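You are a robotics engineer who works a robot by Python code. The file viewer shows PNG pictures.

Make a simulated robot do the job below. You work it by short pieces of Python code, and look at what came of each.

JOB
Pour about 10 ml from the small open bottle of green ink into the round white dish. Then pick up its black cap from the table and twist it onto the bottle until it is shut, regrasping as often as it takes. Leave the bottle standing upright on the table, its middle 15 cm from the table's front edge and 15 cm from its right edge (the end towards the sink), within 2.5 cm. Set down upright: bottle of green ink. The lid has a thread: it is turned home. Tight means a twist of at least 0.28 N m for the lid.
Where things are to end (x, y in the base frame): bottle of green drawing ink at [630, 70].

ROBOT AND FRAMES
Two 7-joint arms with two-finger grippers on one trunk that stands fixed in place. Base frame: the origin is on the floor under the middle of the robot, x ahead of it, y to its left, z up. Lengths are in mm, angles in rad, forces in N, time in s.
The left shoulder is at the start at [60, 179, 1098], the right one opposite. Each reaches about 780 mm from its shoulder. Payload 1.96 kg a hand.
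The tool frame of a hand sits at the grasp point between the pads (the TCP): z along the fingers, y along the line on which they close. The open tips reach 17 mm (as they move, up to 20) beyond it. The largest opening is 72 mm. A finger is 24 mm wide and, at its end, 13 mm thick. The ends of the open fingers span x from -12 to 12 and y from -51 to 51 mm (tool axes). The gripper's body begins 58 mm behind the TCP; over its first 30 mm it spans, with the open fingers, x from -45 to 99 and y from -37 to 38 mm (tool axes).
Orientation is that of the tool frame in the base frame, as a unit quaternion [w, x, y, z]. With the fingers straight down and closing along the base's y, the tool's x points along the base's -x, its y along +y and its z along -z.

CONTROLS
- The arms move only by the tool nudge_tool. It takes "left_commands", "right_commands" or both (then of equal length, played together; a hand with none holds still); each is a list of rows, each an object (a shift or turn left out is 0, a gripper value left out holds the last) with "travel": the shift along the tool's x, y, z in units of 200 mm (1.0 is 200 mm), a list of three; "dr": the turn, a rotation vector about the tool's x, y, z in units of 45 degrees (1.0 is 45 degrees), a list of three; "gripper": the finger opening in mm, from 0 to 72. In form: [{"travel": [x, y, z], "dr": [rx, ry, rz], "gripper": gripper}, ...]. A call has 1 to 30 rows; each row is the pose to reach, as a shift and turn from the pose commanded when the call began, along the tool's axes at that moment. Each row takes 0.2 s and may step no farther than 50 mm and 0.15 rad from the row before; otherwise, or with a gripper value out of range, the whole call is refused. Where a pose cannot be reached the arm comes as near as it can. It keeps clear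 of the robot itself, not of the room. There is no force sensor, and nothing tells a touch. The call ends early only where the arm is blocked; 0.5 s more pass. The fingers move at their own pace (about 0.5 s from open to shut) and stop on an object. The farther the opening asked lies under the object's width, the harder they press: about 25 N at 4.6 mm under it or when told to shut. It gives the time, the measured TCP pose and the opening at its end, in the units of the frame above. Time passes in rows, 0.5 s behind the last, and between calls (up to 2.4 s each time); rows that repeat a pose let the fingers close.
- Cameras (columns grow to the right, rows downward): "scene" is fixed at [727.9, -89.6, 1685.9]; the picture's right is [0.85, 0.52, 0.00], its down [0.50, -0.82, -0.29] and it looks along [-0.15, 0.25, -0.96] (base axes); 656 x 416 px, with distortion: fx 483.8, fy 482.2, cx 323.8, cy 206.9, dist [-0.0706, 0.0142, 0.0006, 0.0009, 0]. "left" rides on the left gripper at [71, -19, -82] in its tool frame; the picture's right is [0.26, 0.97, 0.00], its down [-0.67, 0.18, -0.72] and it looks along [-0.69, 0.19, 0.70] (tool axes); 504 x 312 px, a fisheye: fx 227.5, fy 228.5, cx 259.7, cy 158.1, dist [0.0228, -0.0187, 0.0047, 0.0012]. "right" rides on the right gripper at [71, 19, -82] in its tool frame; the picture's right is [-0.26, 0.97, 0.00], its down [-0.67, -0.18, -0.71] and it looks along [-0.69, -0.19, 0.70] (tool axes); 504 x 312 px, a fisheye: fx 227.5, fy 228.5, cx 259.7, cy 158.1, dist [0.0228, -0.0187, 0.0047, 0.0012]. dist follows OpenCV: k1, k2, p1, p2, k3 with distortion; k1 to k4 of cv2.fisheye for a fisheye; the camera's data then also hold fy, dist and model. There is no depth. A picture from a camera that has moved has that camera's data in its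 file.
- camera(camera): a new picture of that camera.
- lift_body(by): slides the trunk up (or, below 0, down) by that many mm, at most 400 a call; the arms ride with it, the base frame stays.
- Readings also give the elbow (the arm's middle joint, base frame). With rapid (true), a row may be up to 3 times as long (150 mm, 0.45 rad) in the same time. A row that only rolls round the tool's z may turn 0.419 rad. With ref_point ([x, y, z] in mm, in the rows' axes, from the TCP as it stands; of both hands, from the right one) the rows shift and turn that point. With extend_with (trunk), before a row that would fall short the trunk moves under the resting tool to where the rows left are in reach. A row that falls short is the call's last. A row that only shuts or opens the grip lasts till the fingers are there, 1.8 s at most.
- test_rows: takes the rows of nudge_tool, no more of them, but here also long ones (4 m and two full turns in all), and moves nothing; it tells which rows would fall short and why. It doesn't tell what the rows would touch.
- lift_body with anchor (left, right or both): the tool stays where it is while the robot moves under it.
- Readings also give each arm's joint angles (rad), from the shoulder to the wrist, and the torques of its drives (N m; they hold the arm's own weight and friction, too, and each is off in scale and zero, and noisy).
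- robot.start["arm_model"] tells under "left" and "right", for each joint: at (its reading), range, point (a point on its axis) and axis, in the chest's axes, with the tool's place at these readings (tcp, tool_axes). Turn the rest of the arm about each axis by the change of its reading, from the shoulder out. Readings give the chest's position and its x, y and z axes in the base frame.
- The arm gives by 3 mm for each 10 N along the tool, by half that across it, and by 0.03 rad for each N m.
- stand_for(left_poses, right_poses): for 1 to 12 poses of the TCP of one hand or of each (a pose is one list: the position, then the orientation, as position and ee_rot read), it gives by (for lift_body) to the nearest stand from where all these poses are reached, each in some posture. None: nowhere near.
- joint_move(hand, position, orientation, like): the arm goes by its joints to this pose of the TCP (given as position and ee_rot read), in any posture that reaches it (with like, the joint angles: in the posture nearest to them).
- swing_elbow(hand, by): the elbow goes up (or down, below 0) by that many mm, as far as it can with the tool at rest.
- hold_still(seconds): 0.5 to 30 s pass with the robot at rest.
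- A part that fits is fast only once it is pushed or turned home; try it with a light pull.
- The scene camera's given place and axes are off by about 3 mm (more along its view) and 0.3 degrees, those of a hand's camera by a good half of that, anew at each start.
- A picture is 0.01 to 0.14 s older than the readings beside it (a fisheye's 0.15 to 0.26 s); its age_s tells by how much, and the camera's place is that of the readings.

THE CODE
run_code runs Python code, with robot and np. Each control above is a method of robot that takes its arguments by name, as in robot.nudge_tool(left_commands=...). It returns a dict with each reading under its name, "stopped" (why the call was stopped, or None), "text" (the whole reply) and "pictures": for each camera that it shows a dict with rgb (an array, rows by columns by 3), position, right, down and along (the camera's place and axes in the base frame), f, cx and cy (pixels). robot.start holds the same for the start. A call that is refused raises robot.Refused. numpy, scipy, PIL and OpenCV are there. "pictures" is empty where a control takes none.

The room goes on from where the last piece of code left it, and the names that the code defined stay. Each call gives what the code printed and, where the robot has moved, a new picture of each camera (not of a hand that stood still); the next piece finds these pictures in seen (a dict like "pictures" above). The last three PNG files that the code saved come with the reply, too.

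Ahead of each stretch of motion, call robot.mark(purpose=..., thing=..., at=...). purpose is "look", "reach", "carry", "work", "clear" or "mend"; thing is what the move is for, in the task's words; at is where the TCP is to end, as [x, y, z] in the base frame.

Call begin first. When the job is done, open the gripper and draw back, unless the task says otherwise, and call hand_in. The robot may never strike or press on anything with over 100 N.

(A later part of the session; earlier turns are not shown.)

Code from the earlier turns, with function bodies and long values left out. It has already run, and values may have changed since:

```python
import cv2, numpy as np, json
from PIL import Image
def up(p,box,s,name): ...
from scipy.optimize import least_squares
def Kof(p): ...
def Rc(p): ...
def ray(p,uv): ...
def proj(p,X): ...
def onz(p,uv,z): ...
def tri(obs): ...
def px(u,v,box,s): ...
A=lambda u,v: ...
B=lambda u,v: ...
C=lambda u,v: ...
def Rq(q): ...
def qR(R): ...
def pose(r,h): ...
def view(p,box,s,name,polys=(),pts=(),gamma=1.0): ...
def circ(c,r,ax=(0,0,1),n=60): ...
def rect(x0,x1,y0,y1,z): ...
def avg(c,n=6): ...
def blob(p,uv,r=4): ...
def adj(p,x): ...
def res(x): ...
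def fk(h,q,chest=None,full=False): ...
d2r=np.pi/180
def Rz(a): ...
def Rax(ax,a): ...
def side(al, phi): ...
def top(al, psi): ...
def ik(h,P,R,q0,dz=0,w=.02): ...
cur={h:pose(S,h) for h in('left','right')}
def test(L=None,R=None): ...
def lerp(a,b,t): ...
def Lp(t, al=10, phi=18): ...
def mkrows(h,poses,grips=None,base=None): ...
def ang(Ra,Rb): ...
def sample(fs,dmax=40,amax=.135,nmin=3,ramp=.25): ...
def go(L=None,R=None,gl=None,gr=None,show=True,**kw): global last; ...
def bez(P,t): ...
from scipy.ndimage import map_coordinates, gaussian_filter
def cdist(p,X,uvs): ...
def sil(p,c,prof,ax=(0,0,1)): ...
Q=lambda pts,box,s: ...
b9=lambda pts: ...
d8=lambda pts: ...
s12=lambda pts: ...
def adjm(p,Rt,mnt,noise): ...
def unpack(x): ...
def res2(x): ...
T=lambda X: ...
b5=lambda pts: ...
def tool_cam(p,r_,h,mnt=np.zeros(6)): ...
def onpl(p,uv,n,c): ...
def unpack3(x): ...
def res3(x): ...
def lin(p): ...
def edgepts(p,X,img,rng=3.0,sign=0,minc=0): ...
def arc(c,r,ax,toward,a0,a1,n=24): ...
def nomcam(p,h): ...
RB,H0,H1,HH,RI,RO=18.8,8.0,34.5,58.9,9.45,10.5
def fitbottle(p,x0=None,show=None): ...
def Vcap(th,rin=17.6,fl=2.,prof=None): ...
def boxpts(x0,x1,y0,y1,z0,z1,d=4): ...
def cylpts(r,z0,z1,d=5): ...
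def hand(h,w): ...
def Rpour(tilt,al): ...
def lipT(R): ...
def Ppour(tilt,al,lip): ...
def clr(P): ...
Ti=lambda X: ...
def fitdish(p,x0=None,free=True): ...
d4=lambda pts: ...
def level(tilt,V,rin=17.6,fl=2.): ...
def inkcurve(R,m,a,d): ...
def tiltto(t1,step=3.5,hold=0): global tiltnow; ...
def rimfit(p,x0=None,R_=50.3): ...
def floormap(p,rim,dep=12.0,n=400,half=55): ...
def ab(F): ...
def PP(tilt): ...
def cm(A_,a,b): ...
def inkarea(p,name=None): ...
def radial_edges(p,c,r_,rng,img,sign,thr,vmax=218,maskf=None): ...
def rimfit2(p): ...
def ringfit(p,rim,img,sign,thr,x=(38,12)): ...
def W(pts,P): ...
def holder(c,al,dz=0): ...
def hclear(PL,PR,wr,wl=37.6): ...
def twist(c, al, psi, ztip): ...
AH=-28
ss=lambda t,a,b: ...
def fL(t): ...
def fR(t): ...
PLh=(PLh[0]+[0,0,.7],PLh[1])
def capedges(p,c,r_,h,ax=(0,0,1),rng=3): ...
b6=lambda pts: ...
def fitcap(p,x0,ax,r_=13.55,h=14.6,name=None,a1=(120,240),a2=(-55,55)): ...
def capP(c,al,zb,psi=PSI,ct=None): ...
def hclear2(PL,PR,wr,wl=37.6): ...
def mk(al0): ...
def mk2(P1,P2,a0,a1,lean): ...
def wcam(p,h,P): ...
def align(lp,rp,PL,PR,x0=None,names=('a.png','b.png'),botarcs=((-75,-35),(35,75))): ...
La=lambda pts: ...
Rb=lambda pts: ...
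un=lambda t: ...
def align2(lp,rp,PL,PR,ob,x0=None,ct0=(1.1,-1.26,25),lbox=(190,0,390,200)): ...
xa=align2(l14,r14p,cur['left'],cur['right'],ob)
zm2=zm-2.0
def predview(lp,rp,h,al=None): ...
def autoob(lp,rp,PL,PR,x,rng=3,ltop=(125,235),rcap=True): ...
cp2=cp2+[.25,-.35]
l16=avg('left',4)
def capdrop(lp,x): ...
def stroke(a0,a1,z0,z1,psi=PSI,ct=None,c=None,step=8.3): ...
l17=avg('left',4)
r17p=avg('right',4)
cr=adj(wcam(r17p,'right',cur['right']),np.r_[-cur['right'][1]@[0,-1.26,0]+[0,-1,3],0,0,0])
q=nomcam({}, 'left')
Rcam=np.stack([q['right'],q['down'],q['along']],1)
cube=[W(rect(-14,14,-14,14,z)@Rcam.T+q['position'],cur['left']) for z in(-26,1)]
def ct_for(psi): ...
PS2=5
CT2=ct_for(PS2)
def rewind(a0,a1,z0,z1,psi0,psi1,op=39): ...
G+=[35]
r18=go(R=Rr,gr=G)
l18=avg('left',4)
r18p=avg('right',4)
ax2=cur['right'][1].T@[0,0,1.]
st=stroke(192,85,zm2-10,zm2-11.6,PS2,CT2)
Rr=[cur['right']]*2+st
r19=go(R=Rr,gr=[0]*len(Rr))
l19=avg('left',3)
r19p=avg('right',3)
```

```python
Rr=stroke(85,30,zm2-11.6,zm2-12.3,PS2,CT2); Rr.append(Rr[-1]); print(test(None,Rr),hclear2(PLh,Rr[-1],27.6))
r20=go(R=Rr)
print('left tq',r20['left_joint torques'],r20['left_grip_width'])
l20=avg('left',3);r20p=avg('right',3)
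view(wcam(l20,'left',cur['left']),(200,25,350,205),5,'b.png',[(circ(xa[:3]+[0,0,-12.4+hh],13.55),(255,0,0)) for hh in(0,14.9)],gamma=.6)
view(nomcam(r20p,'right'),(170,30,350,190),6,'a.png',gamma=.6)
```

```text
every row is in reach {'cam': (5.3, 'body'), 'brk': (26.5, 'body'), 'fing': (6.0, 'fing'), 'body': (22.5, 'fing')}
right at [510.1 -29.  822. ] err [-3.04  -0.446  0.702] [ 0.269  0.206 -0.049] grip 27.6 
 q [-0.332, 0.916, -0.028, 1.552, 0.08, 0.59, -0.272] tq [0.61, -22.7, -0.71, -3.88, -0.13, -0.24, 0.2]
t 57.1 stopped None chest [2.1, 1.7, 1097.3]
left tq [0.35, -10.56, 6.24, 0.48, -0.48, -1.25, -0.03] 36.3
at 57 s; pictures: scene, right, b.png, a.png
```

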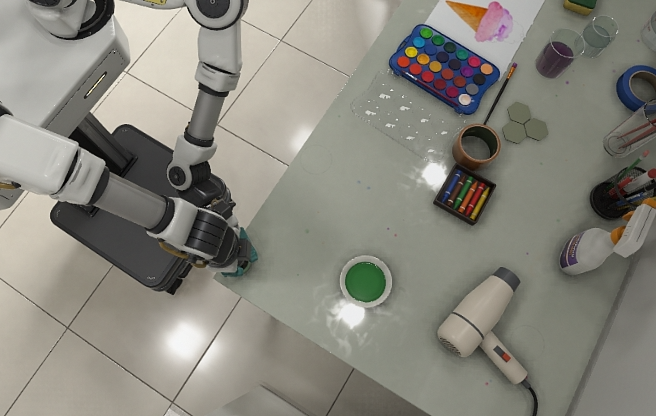

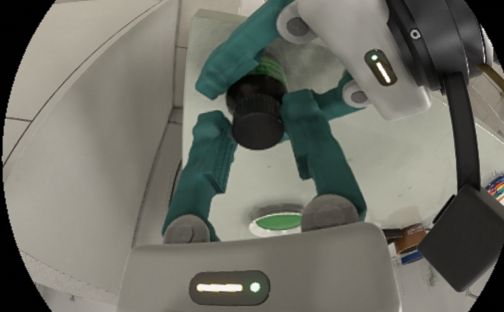

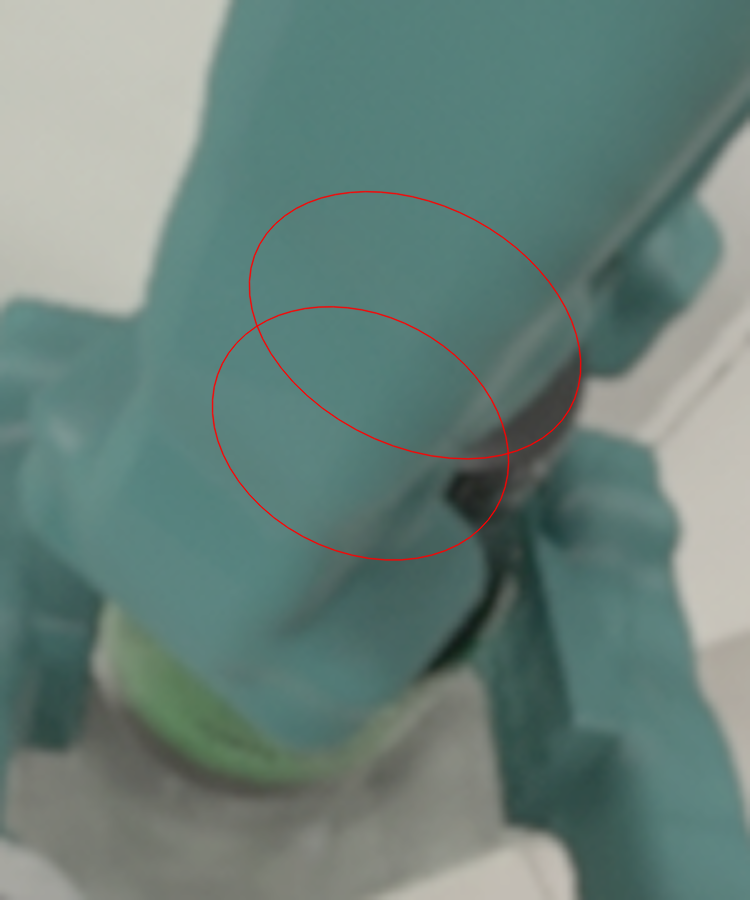

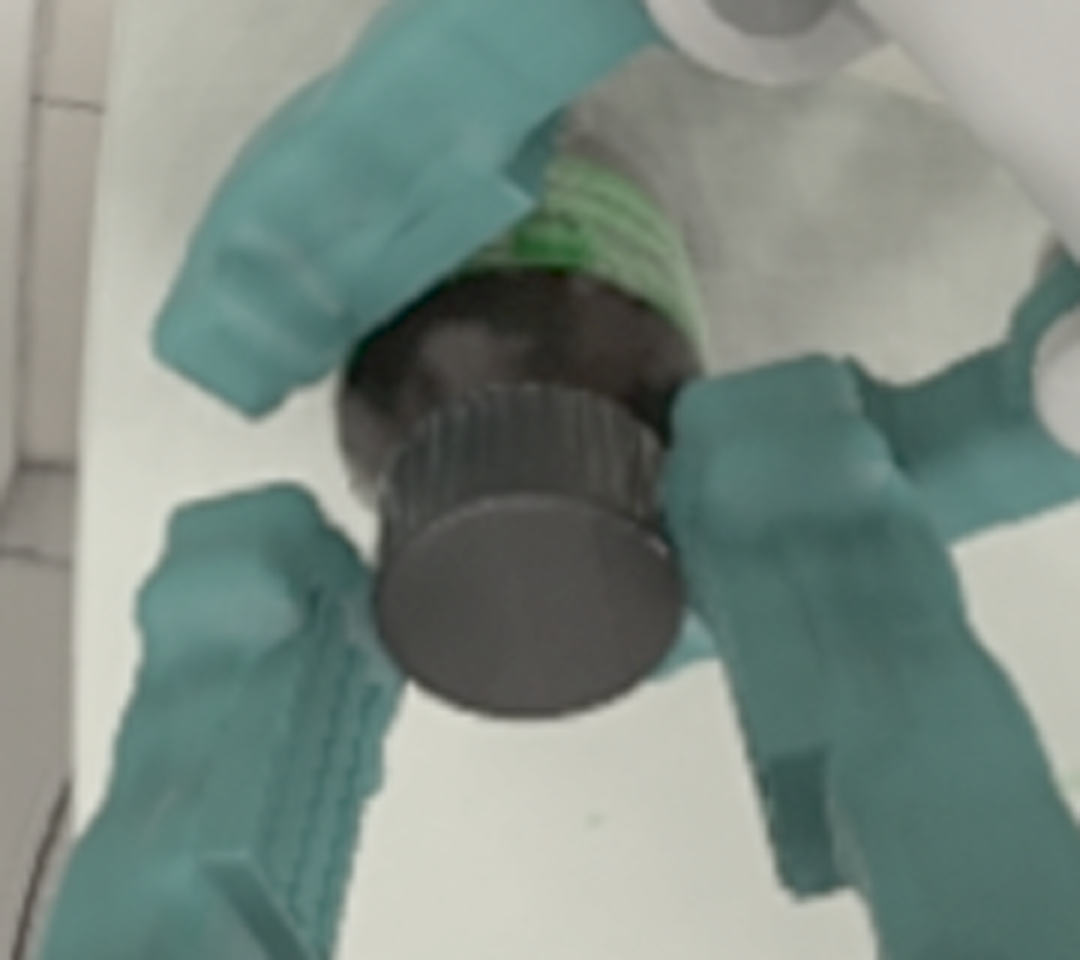

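```python
def crop(p,box,s,g=.6):
    im=(255*(p['f32'][box[1]:box[3],box[0]:box[2]]/255.)**g).clip(0,255).astype(np.uint8); return cv2.resize(im,None,fx=s,fy=s,interpolation=cv2.INTER_CUBIC)
l20=avg('left',6);r20p=avg('right',6)
Image.fromarray(np.concatenate([np.concatenate([crop(p,(195,100,345,205),4) for p in ps],1) for ps in((l17,l19),(l20,l20))],0)).save('a.png')
def unwrap(cam,m,name=None,a0=0,a1=360):
    az=np.arange(a0,a1,.35)*d2r; hh=np.arange(40,0,-.12); AZ,Hh=np.meshgrid(az,hh)
    X=np.stack([m[0]+RB*np.cos(AZ),m[1]+RB*np.sin(AZ),m[2]-HH+Hh],-1); uv=proj(cam,X.reshape(-1,3)).reshape(*AZ.shape,2).astype(np.float32)
    return (255*(cv2.remap(cam['f32'],uv[...,0],uv[...,1],cv2.INTER_CUBIC).clip(0,255)/255)**.6).astype(np.uint8)
P17=capP(cp2,35,zm2-10.0); P20=cur['right']
ims=[]
for p_,P_,h in((r17p,P17,-10.5),(r20p,P20,-12.4)):
    c_=wcam(p_,'right',P_); ct_=np.array([1.1,-1.26,25.0]) if p_ is r17p else CT2+[0,-1.26,-1.0]
    m_=P_[0]+P_[1]@ct_-[0,0,h]; ims.append(unwrap(c_,m_,a0=100,a1=280))
Image.fromarray(np.concatenate(ims,0)).resize((1028,1336)).save('b.png')
Image.fromarray(np.concatenate([unwrap(wcam(p_,'left',cur['left']),xa[:3],a0=50,a1=230) for p_ in(l16,l19,l20)],0)).save('c.png')
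print(r19['left_position'],r20['left_position'],r19['left_joint angles'],r20['left_joint angles'])
```

```text
[507.7, -26.4, 782.2] [506.7, -26.2, 782.7] [0.499, 1.621, 0.789, 1.876, -0.44, -0.956, 2.224] [0.499, 1.621, 0.789, 1.874, -0.443, -0.949, 2.225]
at 57 s; pictures: a.png, b.png, c.png
```

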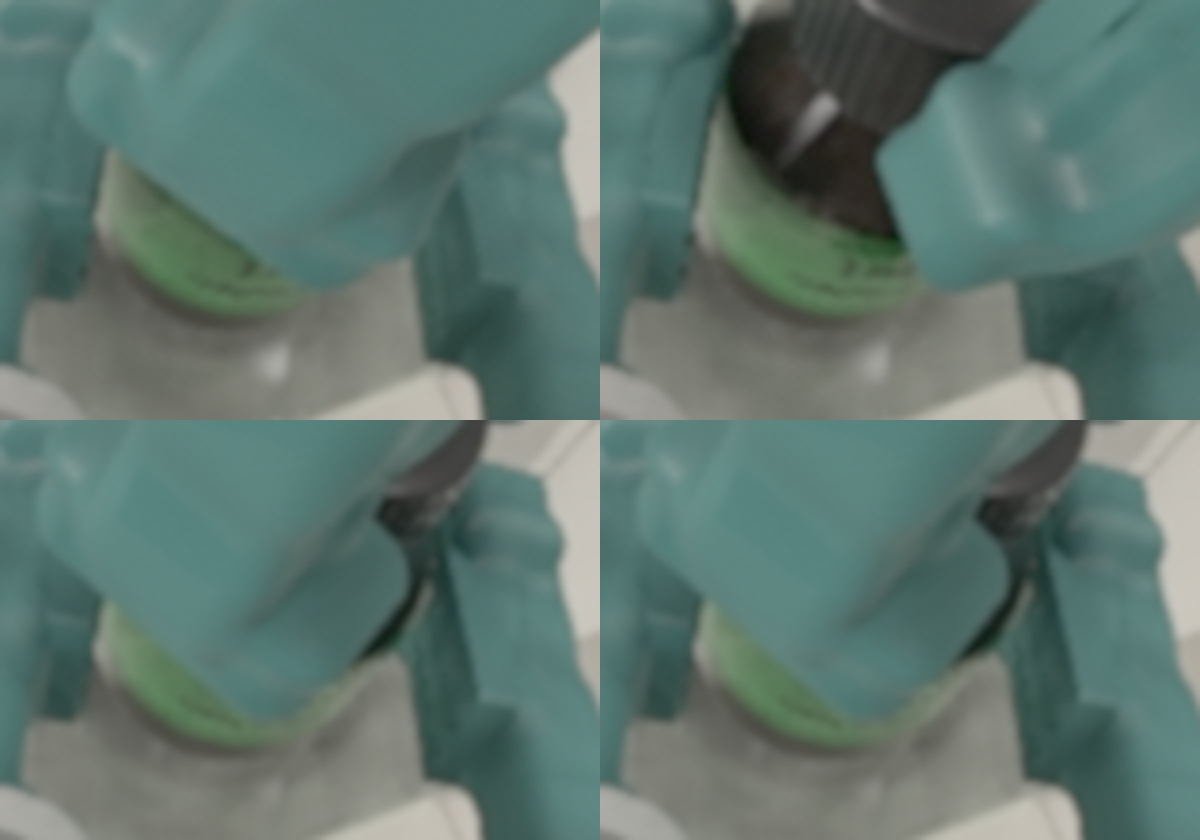

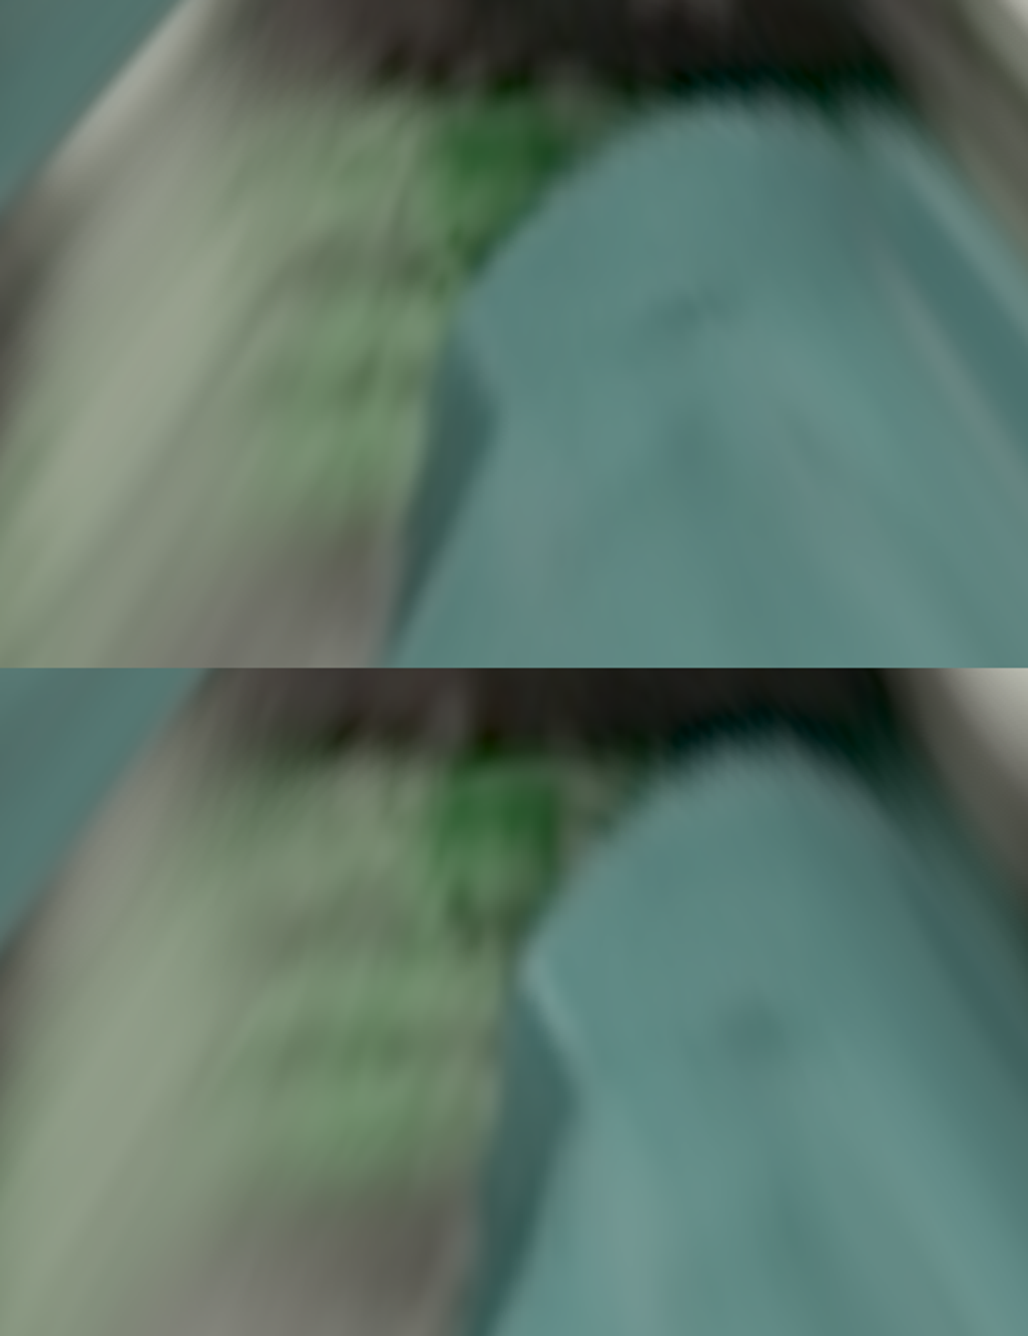

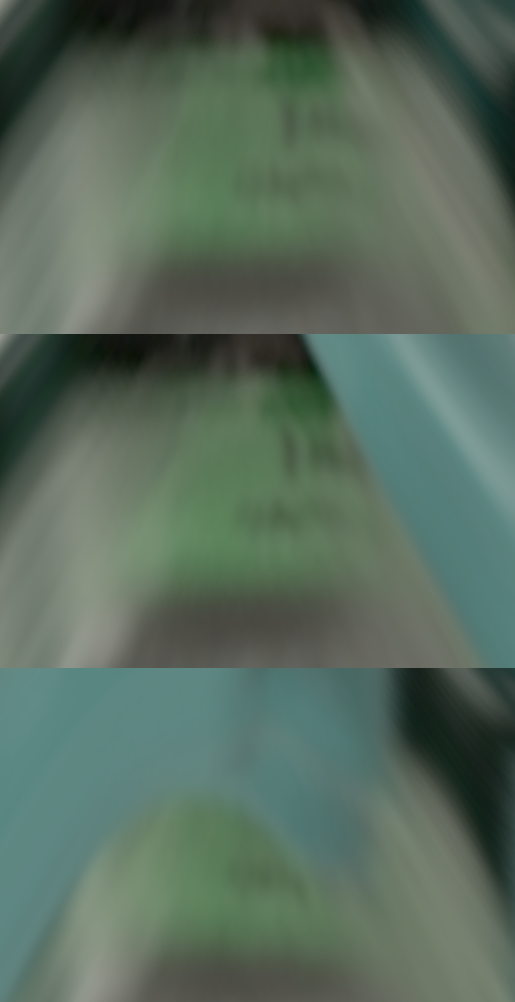

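```python
cp2=cp2+[-1.2,.6]
Rr,G=rewind(30,112,zm2-12.0,zm2-12.0,PS2,PS2); Rr+=[Rr[-1]]; G+=[35]
print(len(Rr),test(None,Rr))
robot.mark(purpose='reach',thing='black cap',at=Rr[-1][0].tolist())
r21=go(R=Rr,gr=G)
print('left tq',r21['left_joint torques'],r21['left_grip_width'])
l21=avg('left',4);r21p=avg('right',4)
view(wcam(l21,'left',cur['left']),(200,25,350,195),6,'b.png',[(circ(xa[:3]+[-1.2,.6,-12.4+hh],13.55),(255,0,0)) for hh in(0,14.9)]+[(circ(xa[:3]+[-1.2,.6,-HH+h],RB),(255,255,0)) for h in(H0,H1)],gamma=.6)
view(nomcam(r21p,'right'),(170,30,350,190),6,'a.png',[(circ(CT2+[0,-1.26,0]+ax2*hh,13.55,ax2),(255,0,0)) for hh in(0,14.6)],gamma=.6)
Image.fromarray(np.concatenate([unwrap(wcam(p_,'left',cur['left']),xa[:3]+d_,a0=50,a1=230) for p_,d_ in((l16,0),(l21,np.array([-1.2,.6,0])))],0)).save('c.png')
```

```text
14 every row is in reach
right at [512.7 -29.5 821.7] err [-1.078 -0.913  0.102] [ 0.047 -0.052 -0.051] grip 34.8 
 q [-0.042, 1.002, 0.342, 1.447, -0.293, 0.752, -1.504] tq [-0.8, -22.4, 2.01, -3.85, 0.09, -0.04, 0.12]
t 61.0 stopped None chest [2.2, 1.6, 1097.3]
left tq [-0.33, -9.96, 7.26, 0.4, -0.74, -0.88, -0.07] 36.3
at 61 s; pictures: scene, right, b.png, a.png, c.png
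```

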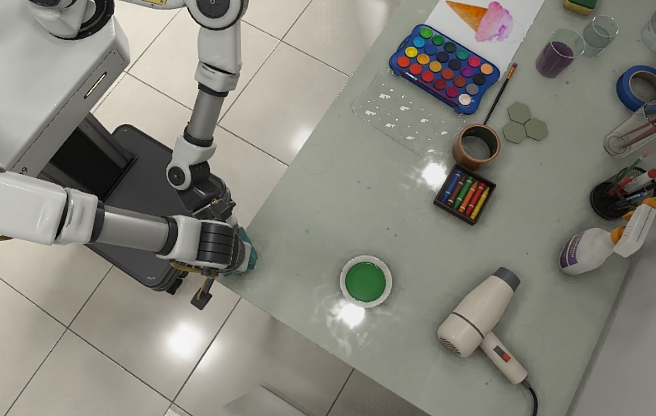

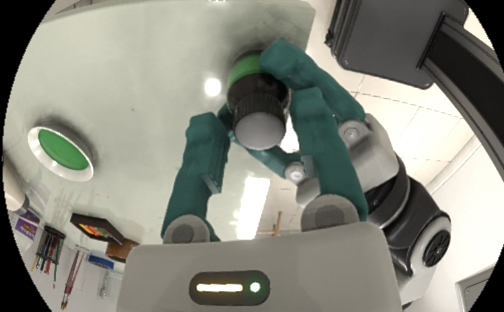

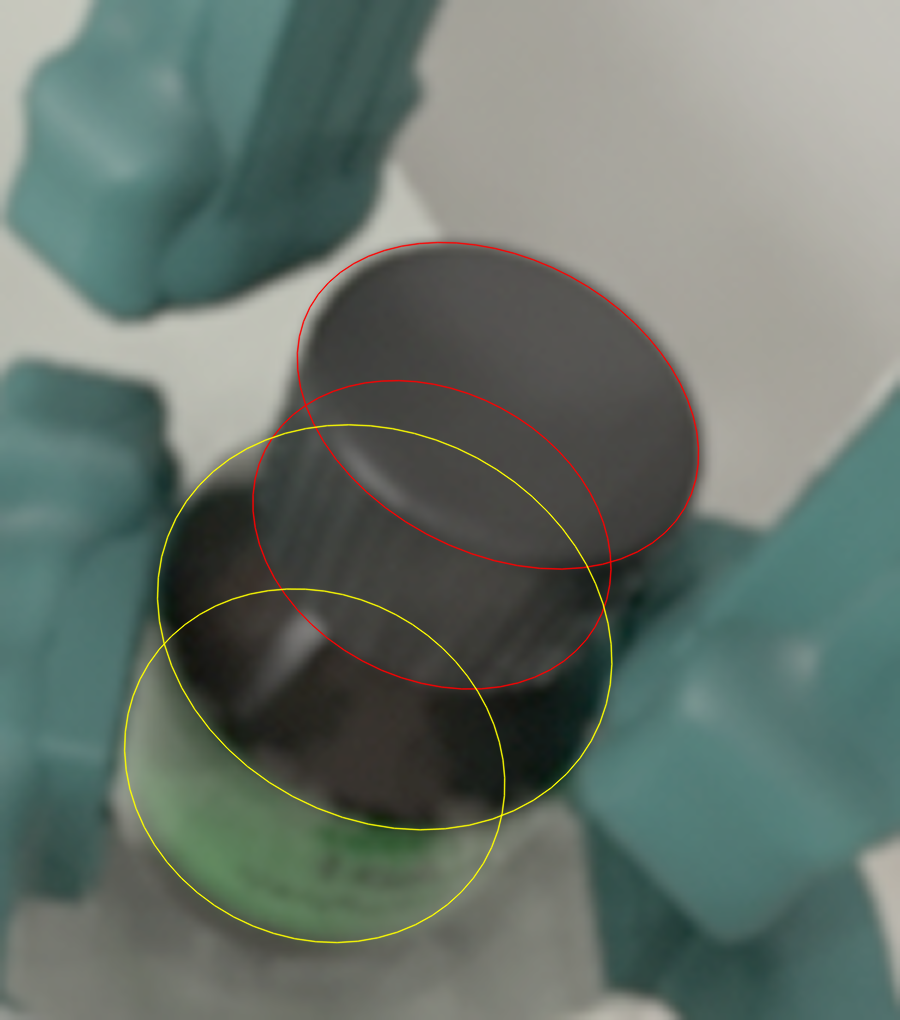

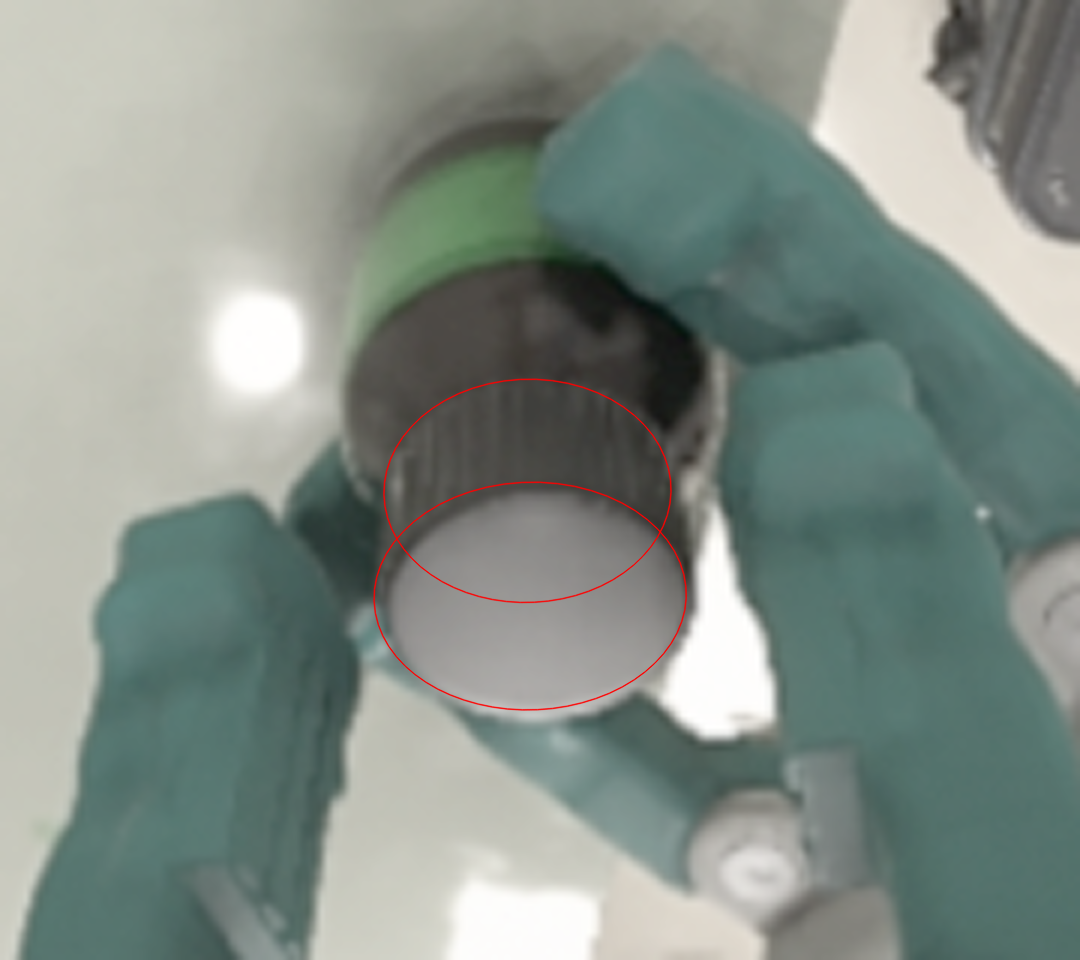

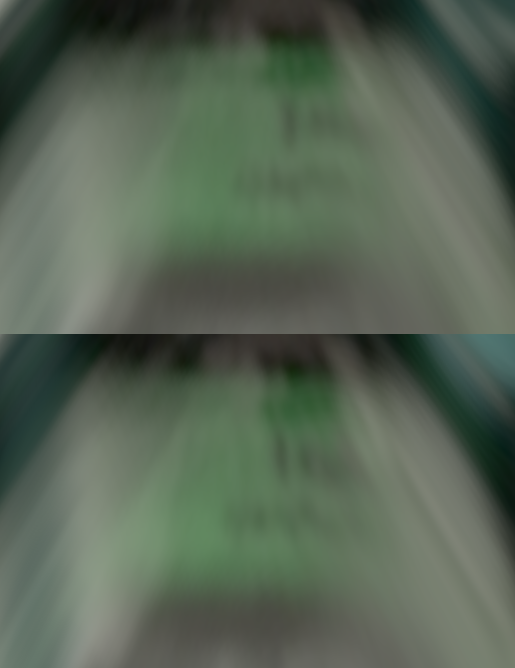

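```python
robot.mark(purpose='work',thing='twist black cap tight',at=capP(cp2,88,zm2-12.5,PS2,CT2)[0].tolist())
Rr=[cur['right']]*2+stroke(112,88,zm2-12.0,zm2-12.5,PS2,CT2,step=6)
r22=go(R=Rr,gr=[0]*len(Rr))
print('left tq',r22['left_joint torques'],r22['left_grip_width'],r22['left_joint angles'])
l22=avg('left',4);r22p=avg('right',4)
view(wcam(l22,'left',cur['left']),(200,25,350,195),6,'b.png',[(circ(xa[:3]+[-1.2,.6,-12.4+hh],13.55),(255,0,0)) for hh in(0,14.9)]+[(circ(xa[:3]+[-1.2,.6,-HH+h],RB),(255,255,0)) for h in(H0,H1)],gamma=.6)
view(nomcam(r22p,'right'),(170,30,350,190),6,'a.png',gamma=.6)
Image.fromarray(np.concatenate([unwrap(wcam(p_,'left',cur['left']),xa[:3]+d_,a0=50,a1=230) for p_,d_ in((l21,np.array([-1.2,.6,0])),(l22,np.array([-1.2,.6,0])))],0)).save('c.png')
```

```text
right at [512.2 -28.3 822. ] err [-0.972  0.394  0.902] [0.438 0.471 0.318] grip 27.2 
 q [-0.094, 0.969, 0.26, 1.487, -0.188, 0.689, -1.155] tq [1.16, -23.68, -0.11, -4.95, -0.35, -0.63, 0.22]
t 63.2 stopped None chest [2.1, 1.6, 1097.4]
left tq [-0.15, -8.87, 6.5, 1.45, -0.48, -1.0, -0.03] 35.7 [0.499, 1.621, 0.789, 1.869, -0.447, -0.948, 2.227]
at 63 s; pictures: scene, right, b.png, a.png, c.png
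```

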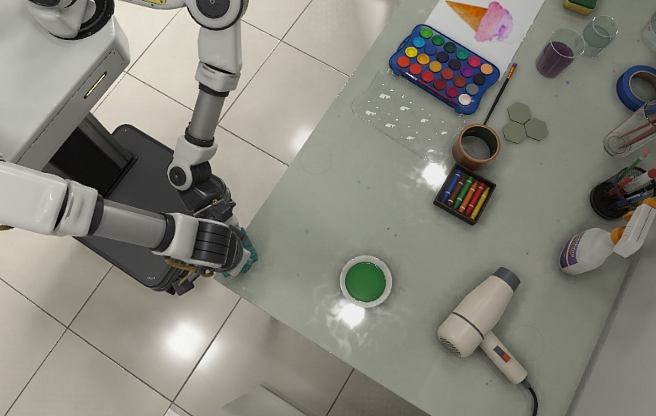

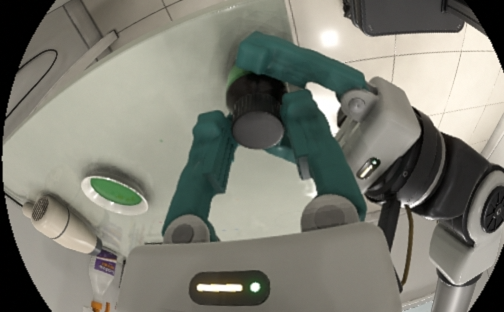

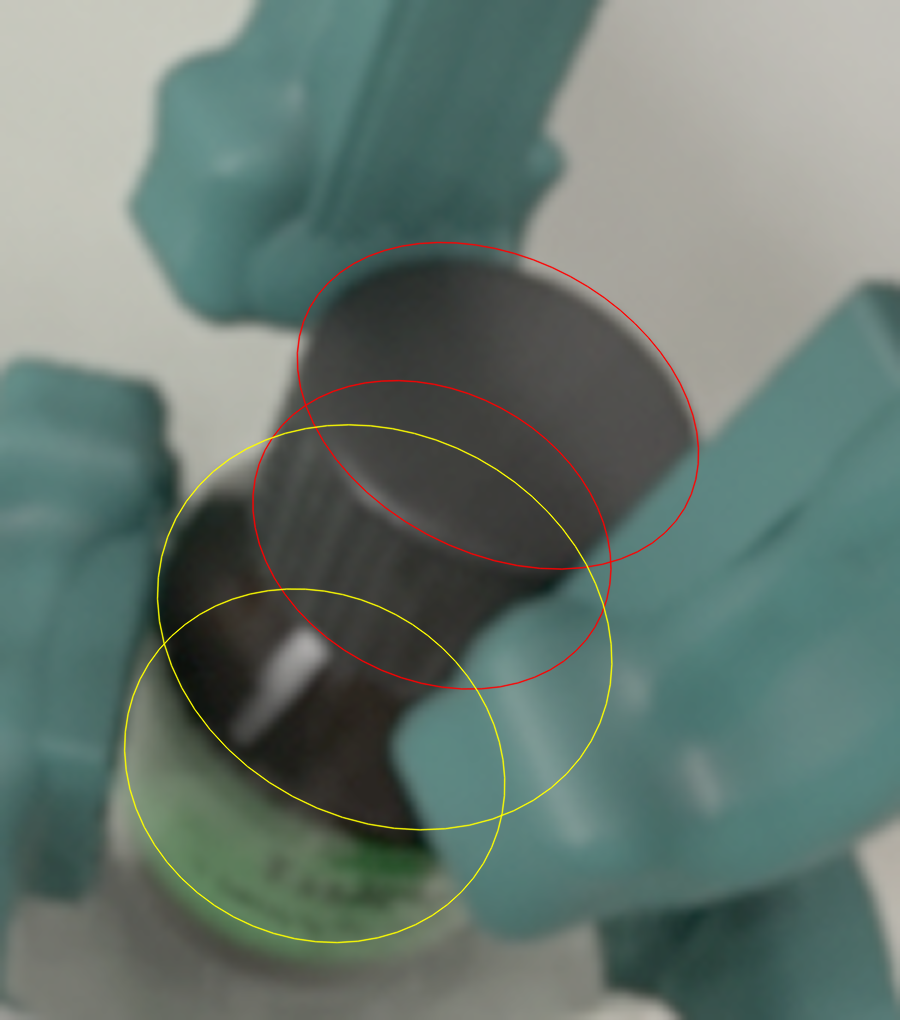

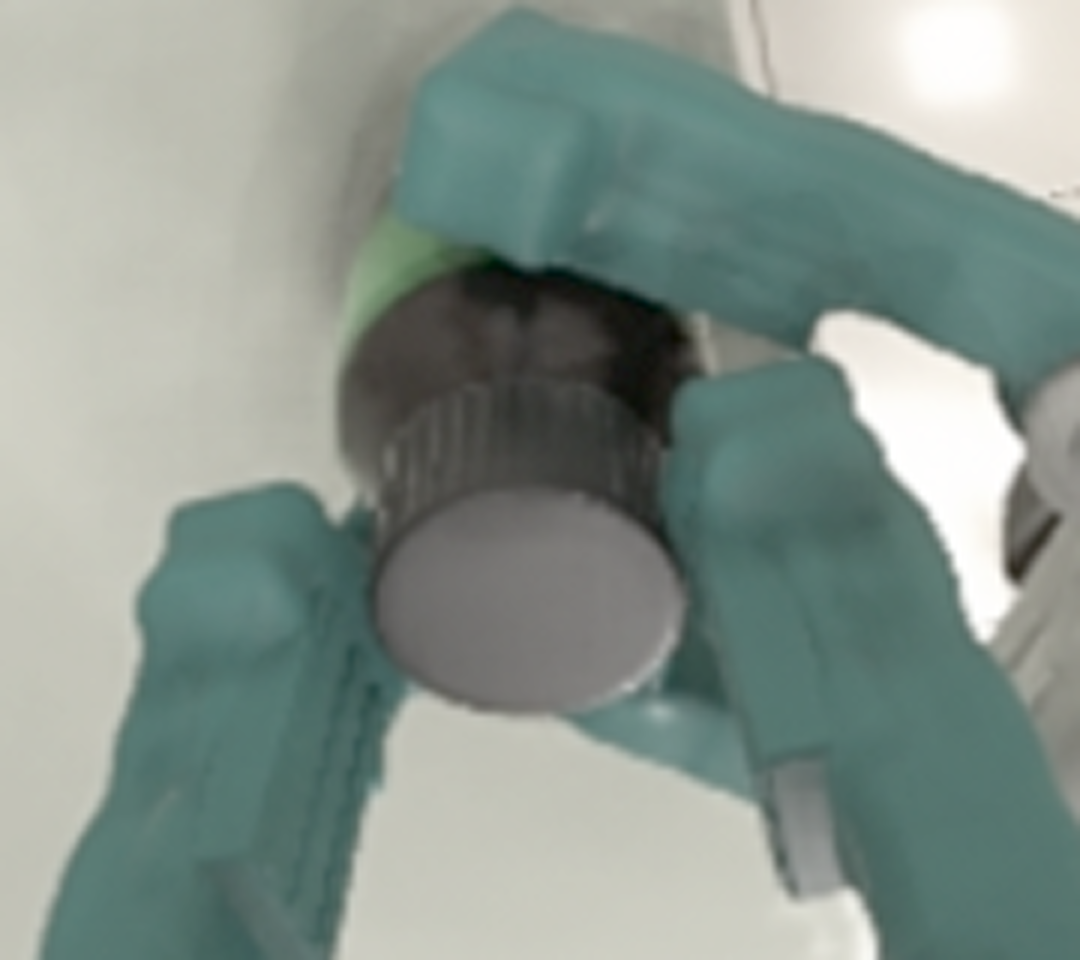

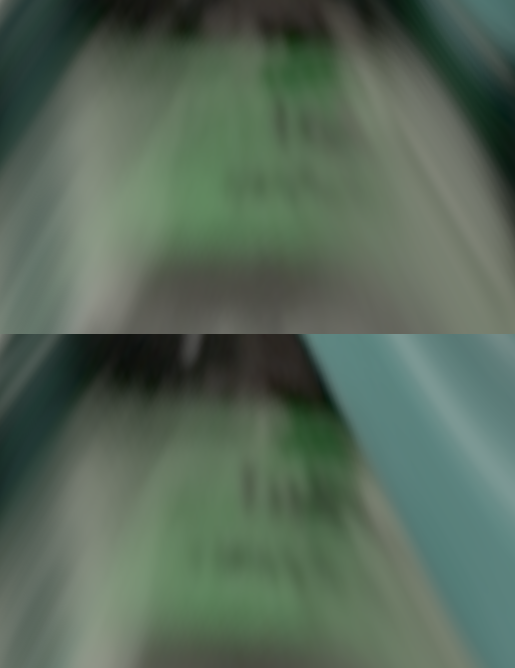

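```python
def fitbot2(lp,x0,ltop=(150,215),lab=(-50,20),name=None):
    cl=wcam(lp,'left',cur['left']); gl=gaussian_filter(lp['f32'].mean(2),.4); f=lp['f32']; gn=gaussian_filter(f[...,1]-(f[...,0]+f[...,2])/2,.4); x=np.array(x0,float); L=cl['position']
    def Cs(x):
        m,a=x[:3],un(x[3:5]); return [(gl,m+a*2.4,13.5,a,ltop),(gn,m-a*(HH-H1),RB,a,lab),(gn,m-a*(HH-H0),RB,a,(-30,30))]
    for rng in(6,3,2):
        E=[edgepts(cl,arc(c,r_,a,L,*ar,16),im,rng) for im,c,r_,a,ar in Cs(x)]
        def rs(x):
            lat=cur['left'][1][:,1]
            return np.concatenate([cdist(cl,circ(c,r_,a,120),e)/.3 for (im,c,r_,a,ar),e in zip(Cs(x),E)]+[[(x[2]-xa[2])/1.,(x[:3]-xa[:3])@lat/.4,un(x[3:5])@lat/.01]])
        o_=least_squares(rs,x,loss='soft_l1'); x=o_.x
    m,a=x[:3],un(x[3:5]); fw=Rz(AH)@[1,0,0]
    print('mouth fwd %.2f dz %.2f tilt fwd %.2f deg; pad level fwd %.2f'%((m-xa[:3])@fw,m[2]-xa[2],np.degrees(a@fw),(m-a*31-xa[:3])@fw),np.abs(o_.fun).mean())
    if name: view(cl,(200,25,350,195),6,name,[(circ(c,r_,a),(255,0,0)) for im,c,r_,a,ar in Cs(x)],gamma=.6)
    return x
x21=fitbot2(l21,np.r_[xa[:3]+[-1.2,.6,0],0,0],(130,230),(-50,30)); x22=fitbot2(l22,np.r_[xa[:3]+[-2.4,1.2,0],.02,-.01],(185,240),(-55,10),'b.png')
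def ribs(rp,ct,ax,a0=-50,a1=50):
    q=nomcam(rp,'right'); g_=rp['f32'].mean(2); out=[]
    for h in np.arange(3,11,.5):
        uv=proj(q,arc(ct+ax*h,13.5,ax,q['position'],a0,a1,401)); out.append(map_coordinates(g_,[uv[:,1],uv[:,0]],order=3))
    v=np.mean(out,0); return v-gaussian_filter(v,25)
def ribphase(v):
    a=np.linspace(-50,50,401); best=max(((abs((v*np.exp(2j*np.pi*a/P)).sum()),P) for P in np.arange(6,14,.05))); 
    return best[1],best[0]/200
for nm,p_,ct_ in(('19',r19p,CT2+[0,-1.26,-1]),('20',r20p,CT2+[0,-1.26,-1]),('21',r21p,CT2+[0,-.6,-1]),('22',r22p,CT2+[0,-1.26,-.6])):
    v=ribs(p_,ct_,ax2); a=np.linspace(-50,50,401); print(nm,ribphase(v),[round(np.angle((v*np.exp(2j*np.pi*a/P)).sum())/2/np.pi*P,1) for P in(9,10)])
rh=robot.hold_still(seconds=0.5); print(rh['right_joint torques'],rh['left_joint torques'],rh['right_joint angles'],rh['left_grip_width'],rh['right_grip_width'])
Image.fromarray(np.concatenate([crop(p_,(225,85,295,125),12,.5) for p_ in(r19p,r20p,r22p)],0)).save('a.png')
```

```text
mouth fwd -1.91 dz 0.60 tilt fwd -1.19 deg; pad level fwd -1.26 0.360570473136909
mouth fwd -3.26 dz 0.66 tilt fwd 0.10 deg; pad level fwd -3.32 0.46456862877709176
19 (np.float64(9.799999999999986), np.float64(1.268787083973085)) [np.float64(-0.8), np.float64(-3.6)]
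20 (np.float64(9.949999999999985), np.float64(1.1757514362201689)) [np.float64(2.4), np.float64(-4.1)]
21 (np.float64(9.899999999999986), np.float64(1.4060046794452188)) [np.float64(-2.7), np.float64(3.7)]
22 (np.float64(9.849999999999987), np.float64(1.6756228975653698)) [np.float64(-0.3), np.float64(-3.5)]
[1.06, -23.16, -0.08, -5.03, -0.4, -0.62, 0.2] [-0.22, -9.3, 6.16, 2.16, -0.51, -0.9, 0.02] [-0.094, 0.969, 0.26, 1.487, -0.188, 0.689, -1.152] 35.7 27.2
at 64 s; pictures: scene, b.png, a.png
```

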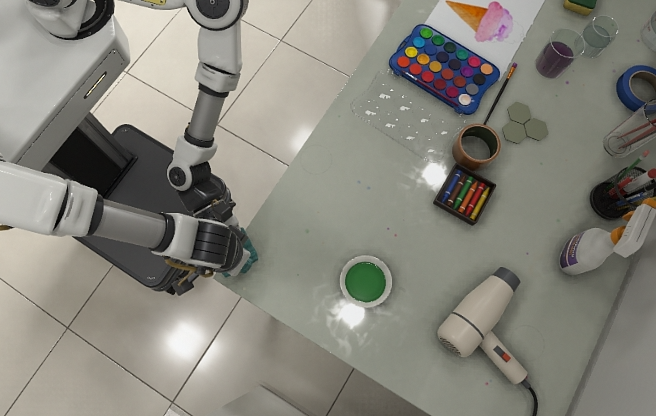

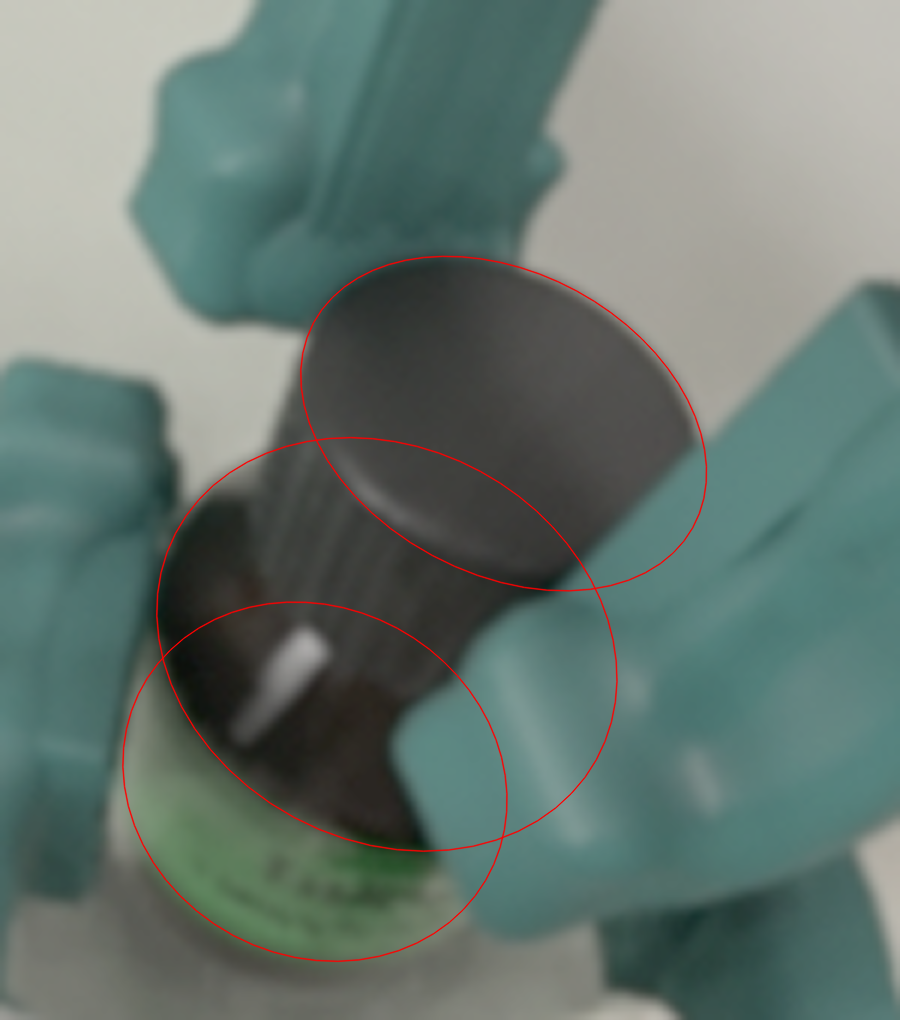

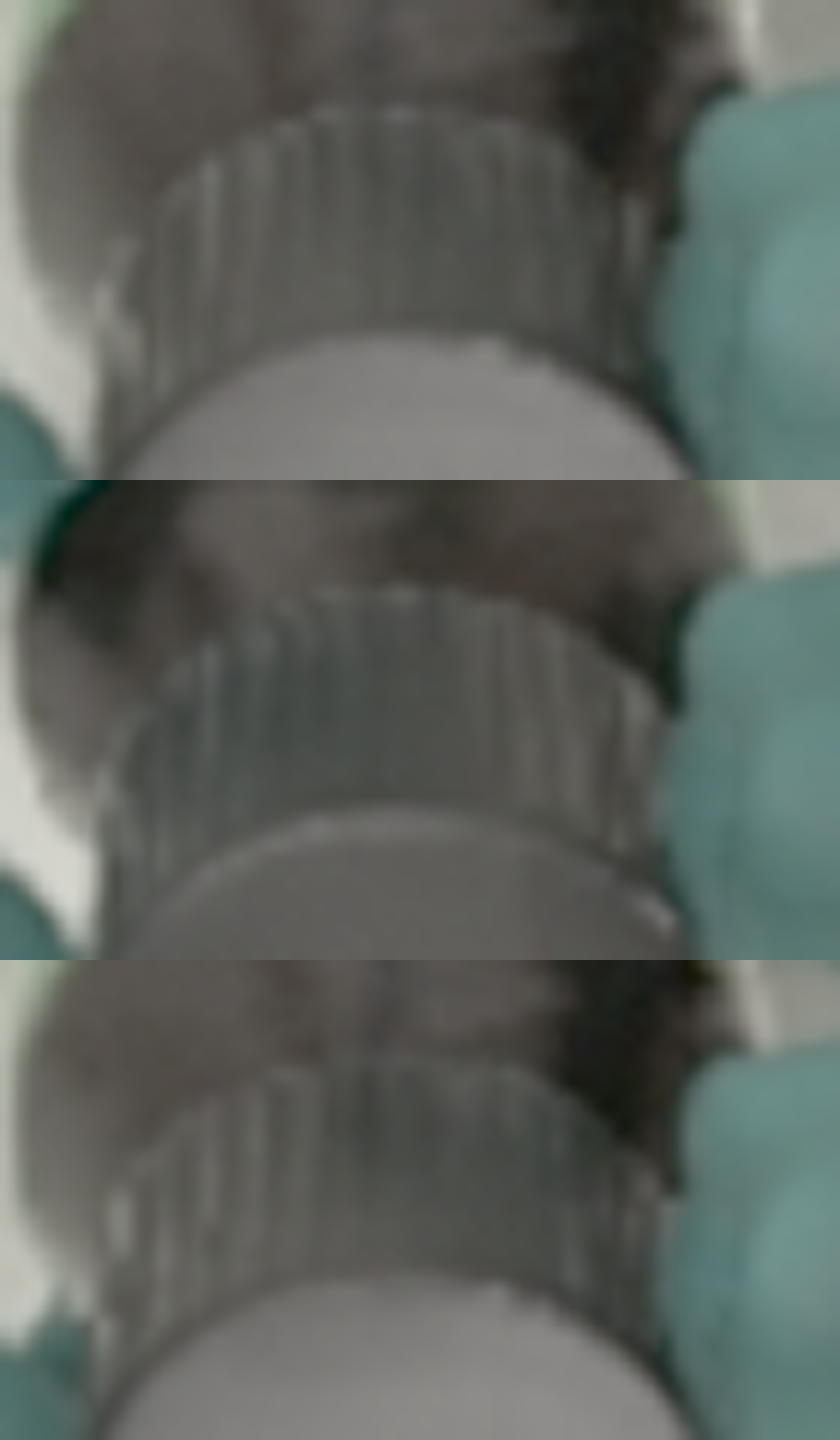

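```python
cp_old=cp2.copy(); cp2=cp2+[-.9,.45]
n=5; Rr=[capP(cp_old+(cp2-cp_old)*t,88-24*t,zm2-12.5-.8*t,PS2,CT2) for t in(.15,.4,.65,.88,1)]
robot.mark(purpose='work',thing='twist black cap tight',at=Rr[-1][0].tolist())
r23=go(R=Rr)
print('left tq',r23['left_joint torques'],r23['left_grip_width'],r23['left_joint angles'])
l23=avg('left',4);r23p=avg('right',4)
view(wcam(l23,'left',cur['left']),(200,25,350,195),6,'b.png',[(circ(x22[:3]+[0,0,2.4],13.55),(255,0,0))]+[(circ(x22[:3]+[0,0,-HH+h],RB),(255,255,0)) for h in(H0,H1)],gamma=.6)
view(nomcam(r23p,'right'),(170,30,350,190),6,'a.png',gamma=.6)
Image.fromarray(np.concatenate([unwrap(wcam(p_,'left',cur['left']),x22[:3],a0=50,a1=230) for p_ in (l22,l23)],0)).save('c.png')
v=ribs(r23p,CT2+[0,-1.26,-.6],ax2); print(round(np.angle((v*np.exp(2j*np.pi*np.linspace(-50,50,401)/10)).sum())/2/np.pi*10,1))
```

```text
right at [509.2 -27.1 822.1] err [-2.474  0.995  1.802] [-0.086  0.061  0.741] grip 27.7 
 q [-0.187, 0.937, 0.152, 1.524, -0.096, 0.63, -0.784] tq [1.44, -22.39, -1.31, -4.08, -0.24, -0.32, 0.38]
t 65.0 stopped None chest [1.9, 1.8, 1097.4]
left tq [1.37, -8.98, 5.24, 0.53, 0.07, -1.46, 0.14] 35.7 [0.496, 1.621, 0.789, 1.871, -0.445, -0.949, 2.224]
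1.2
at 65 s; pictures: scene, right, b.png, a.png, c.png
```

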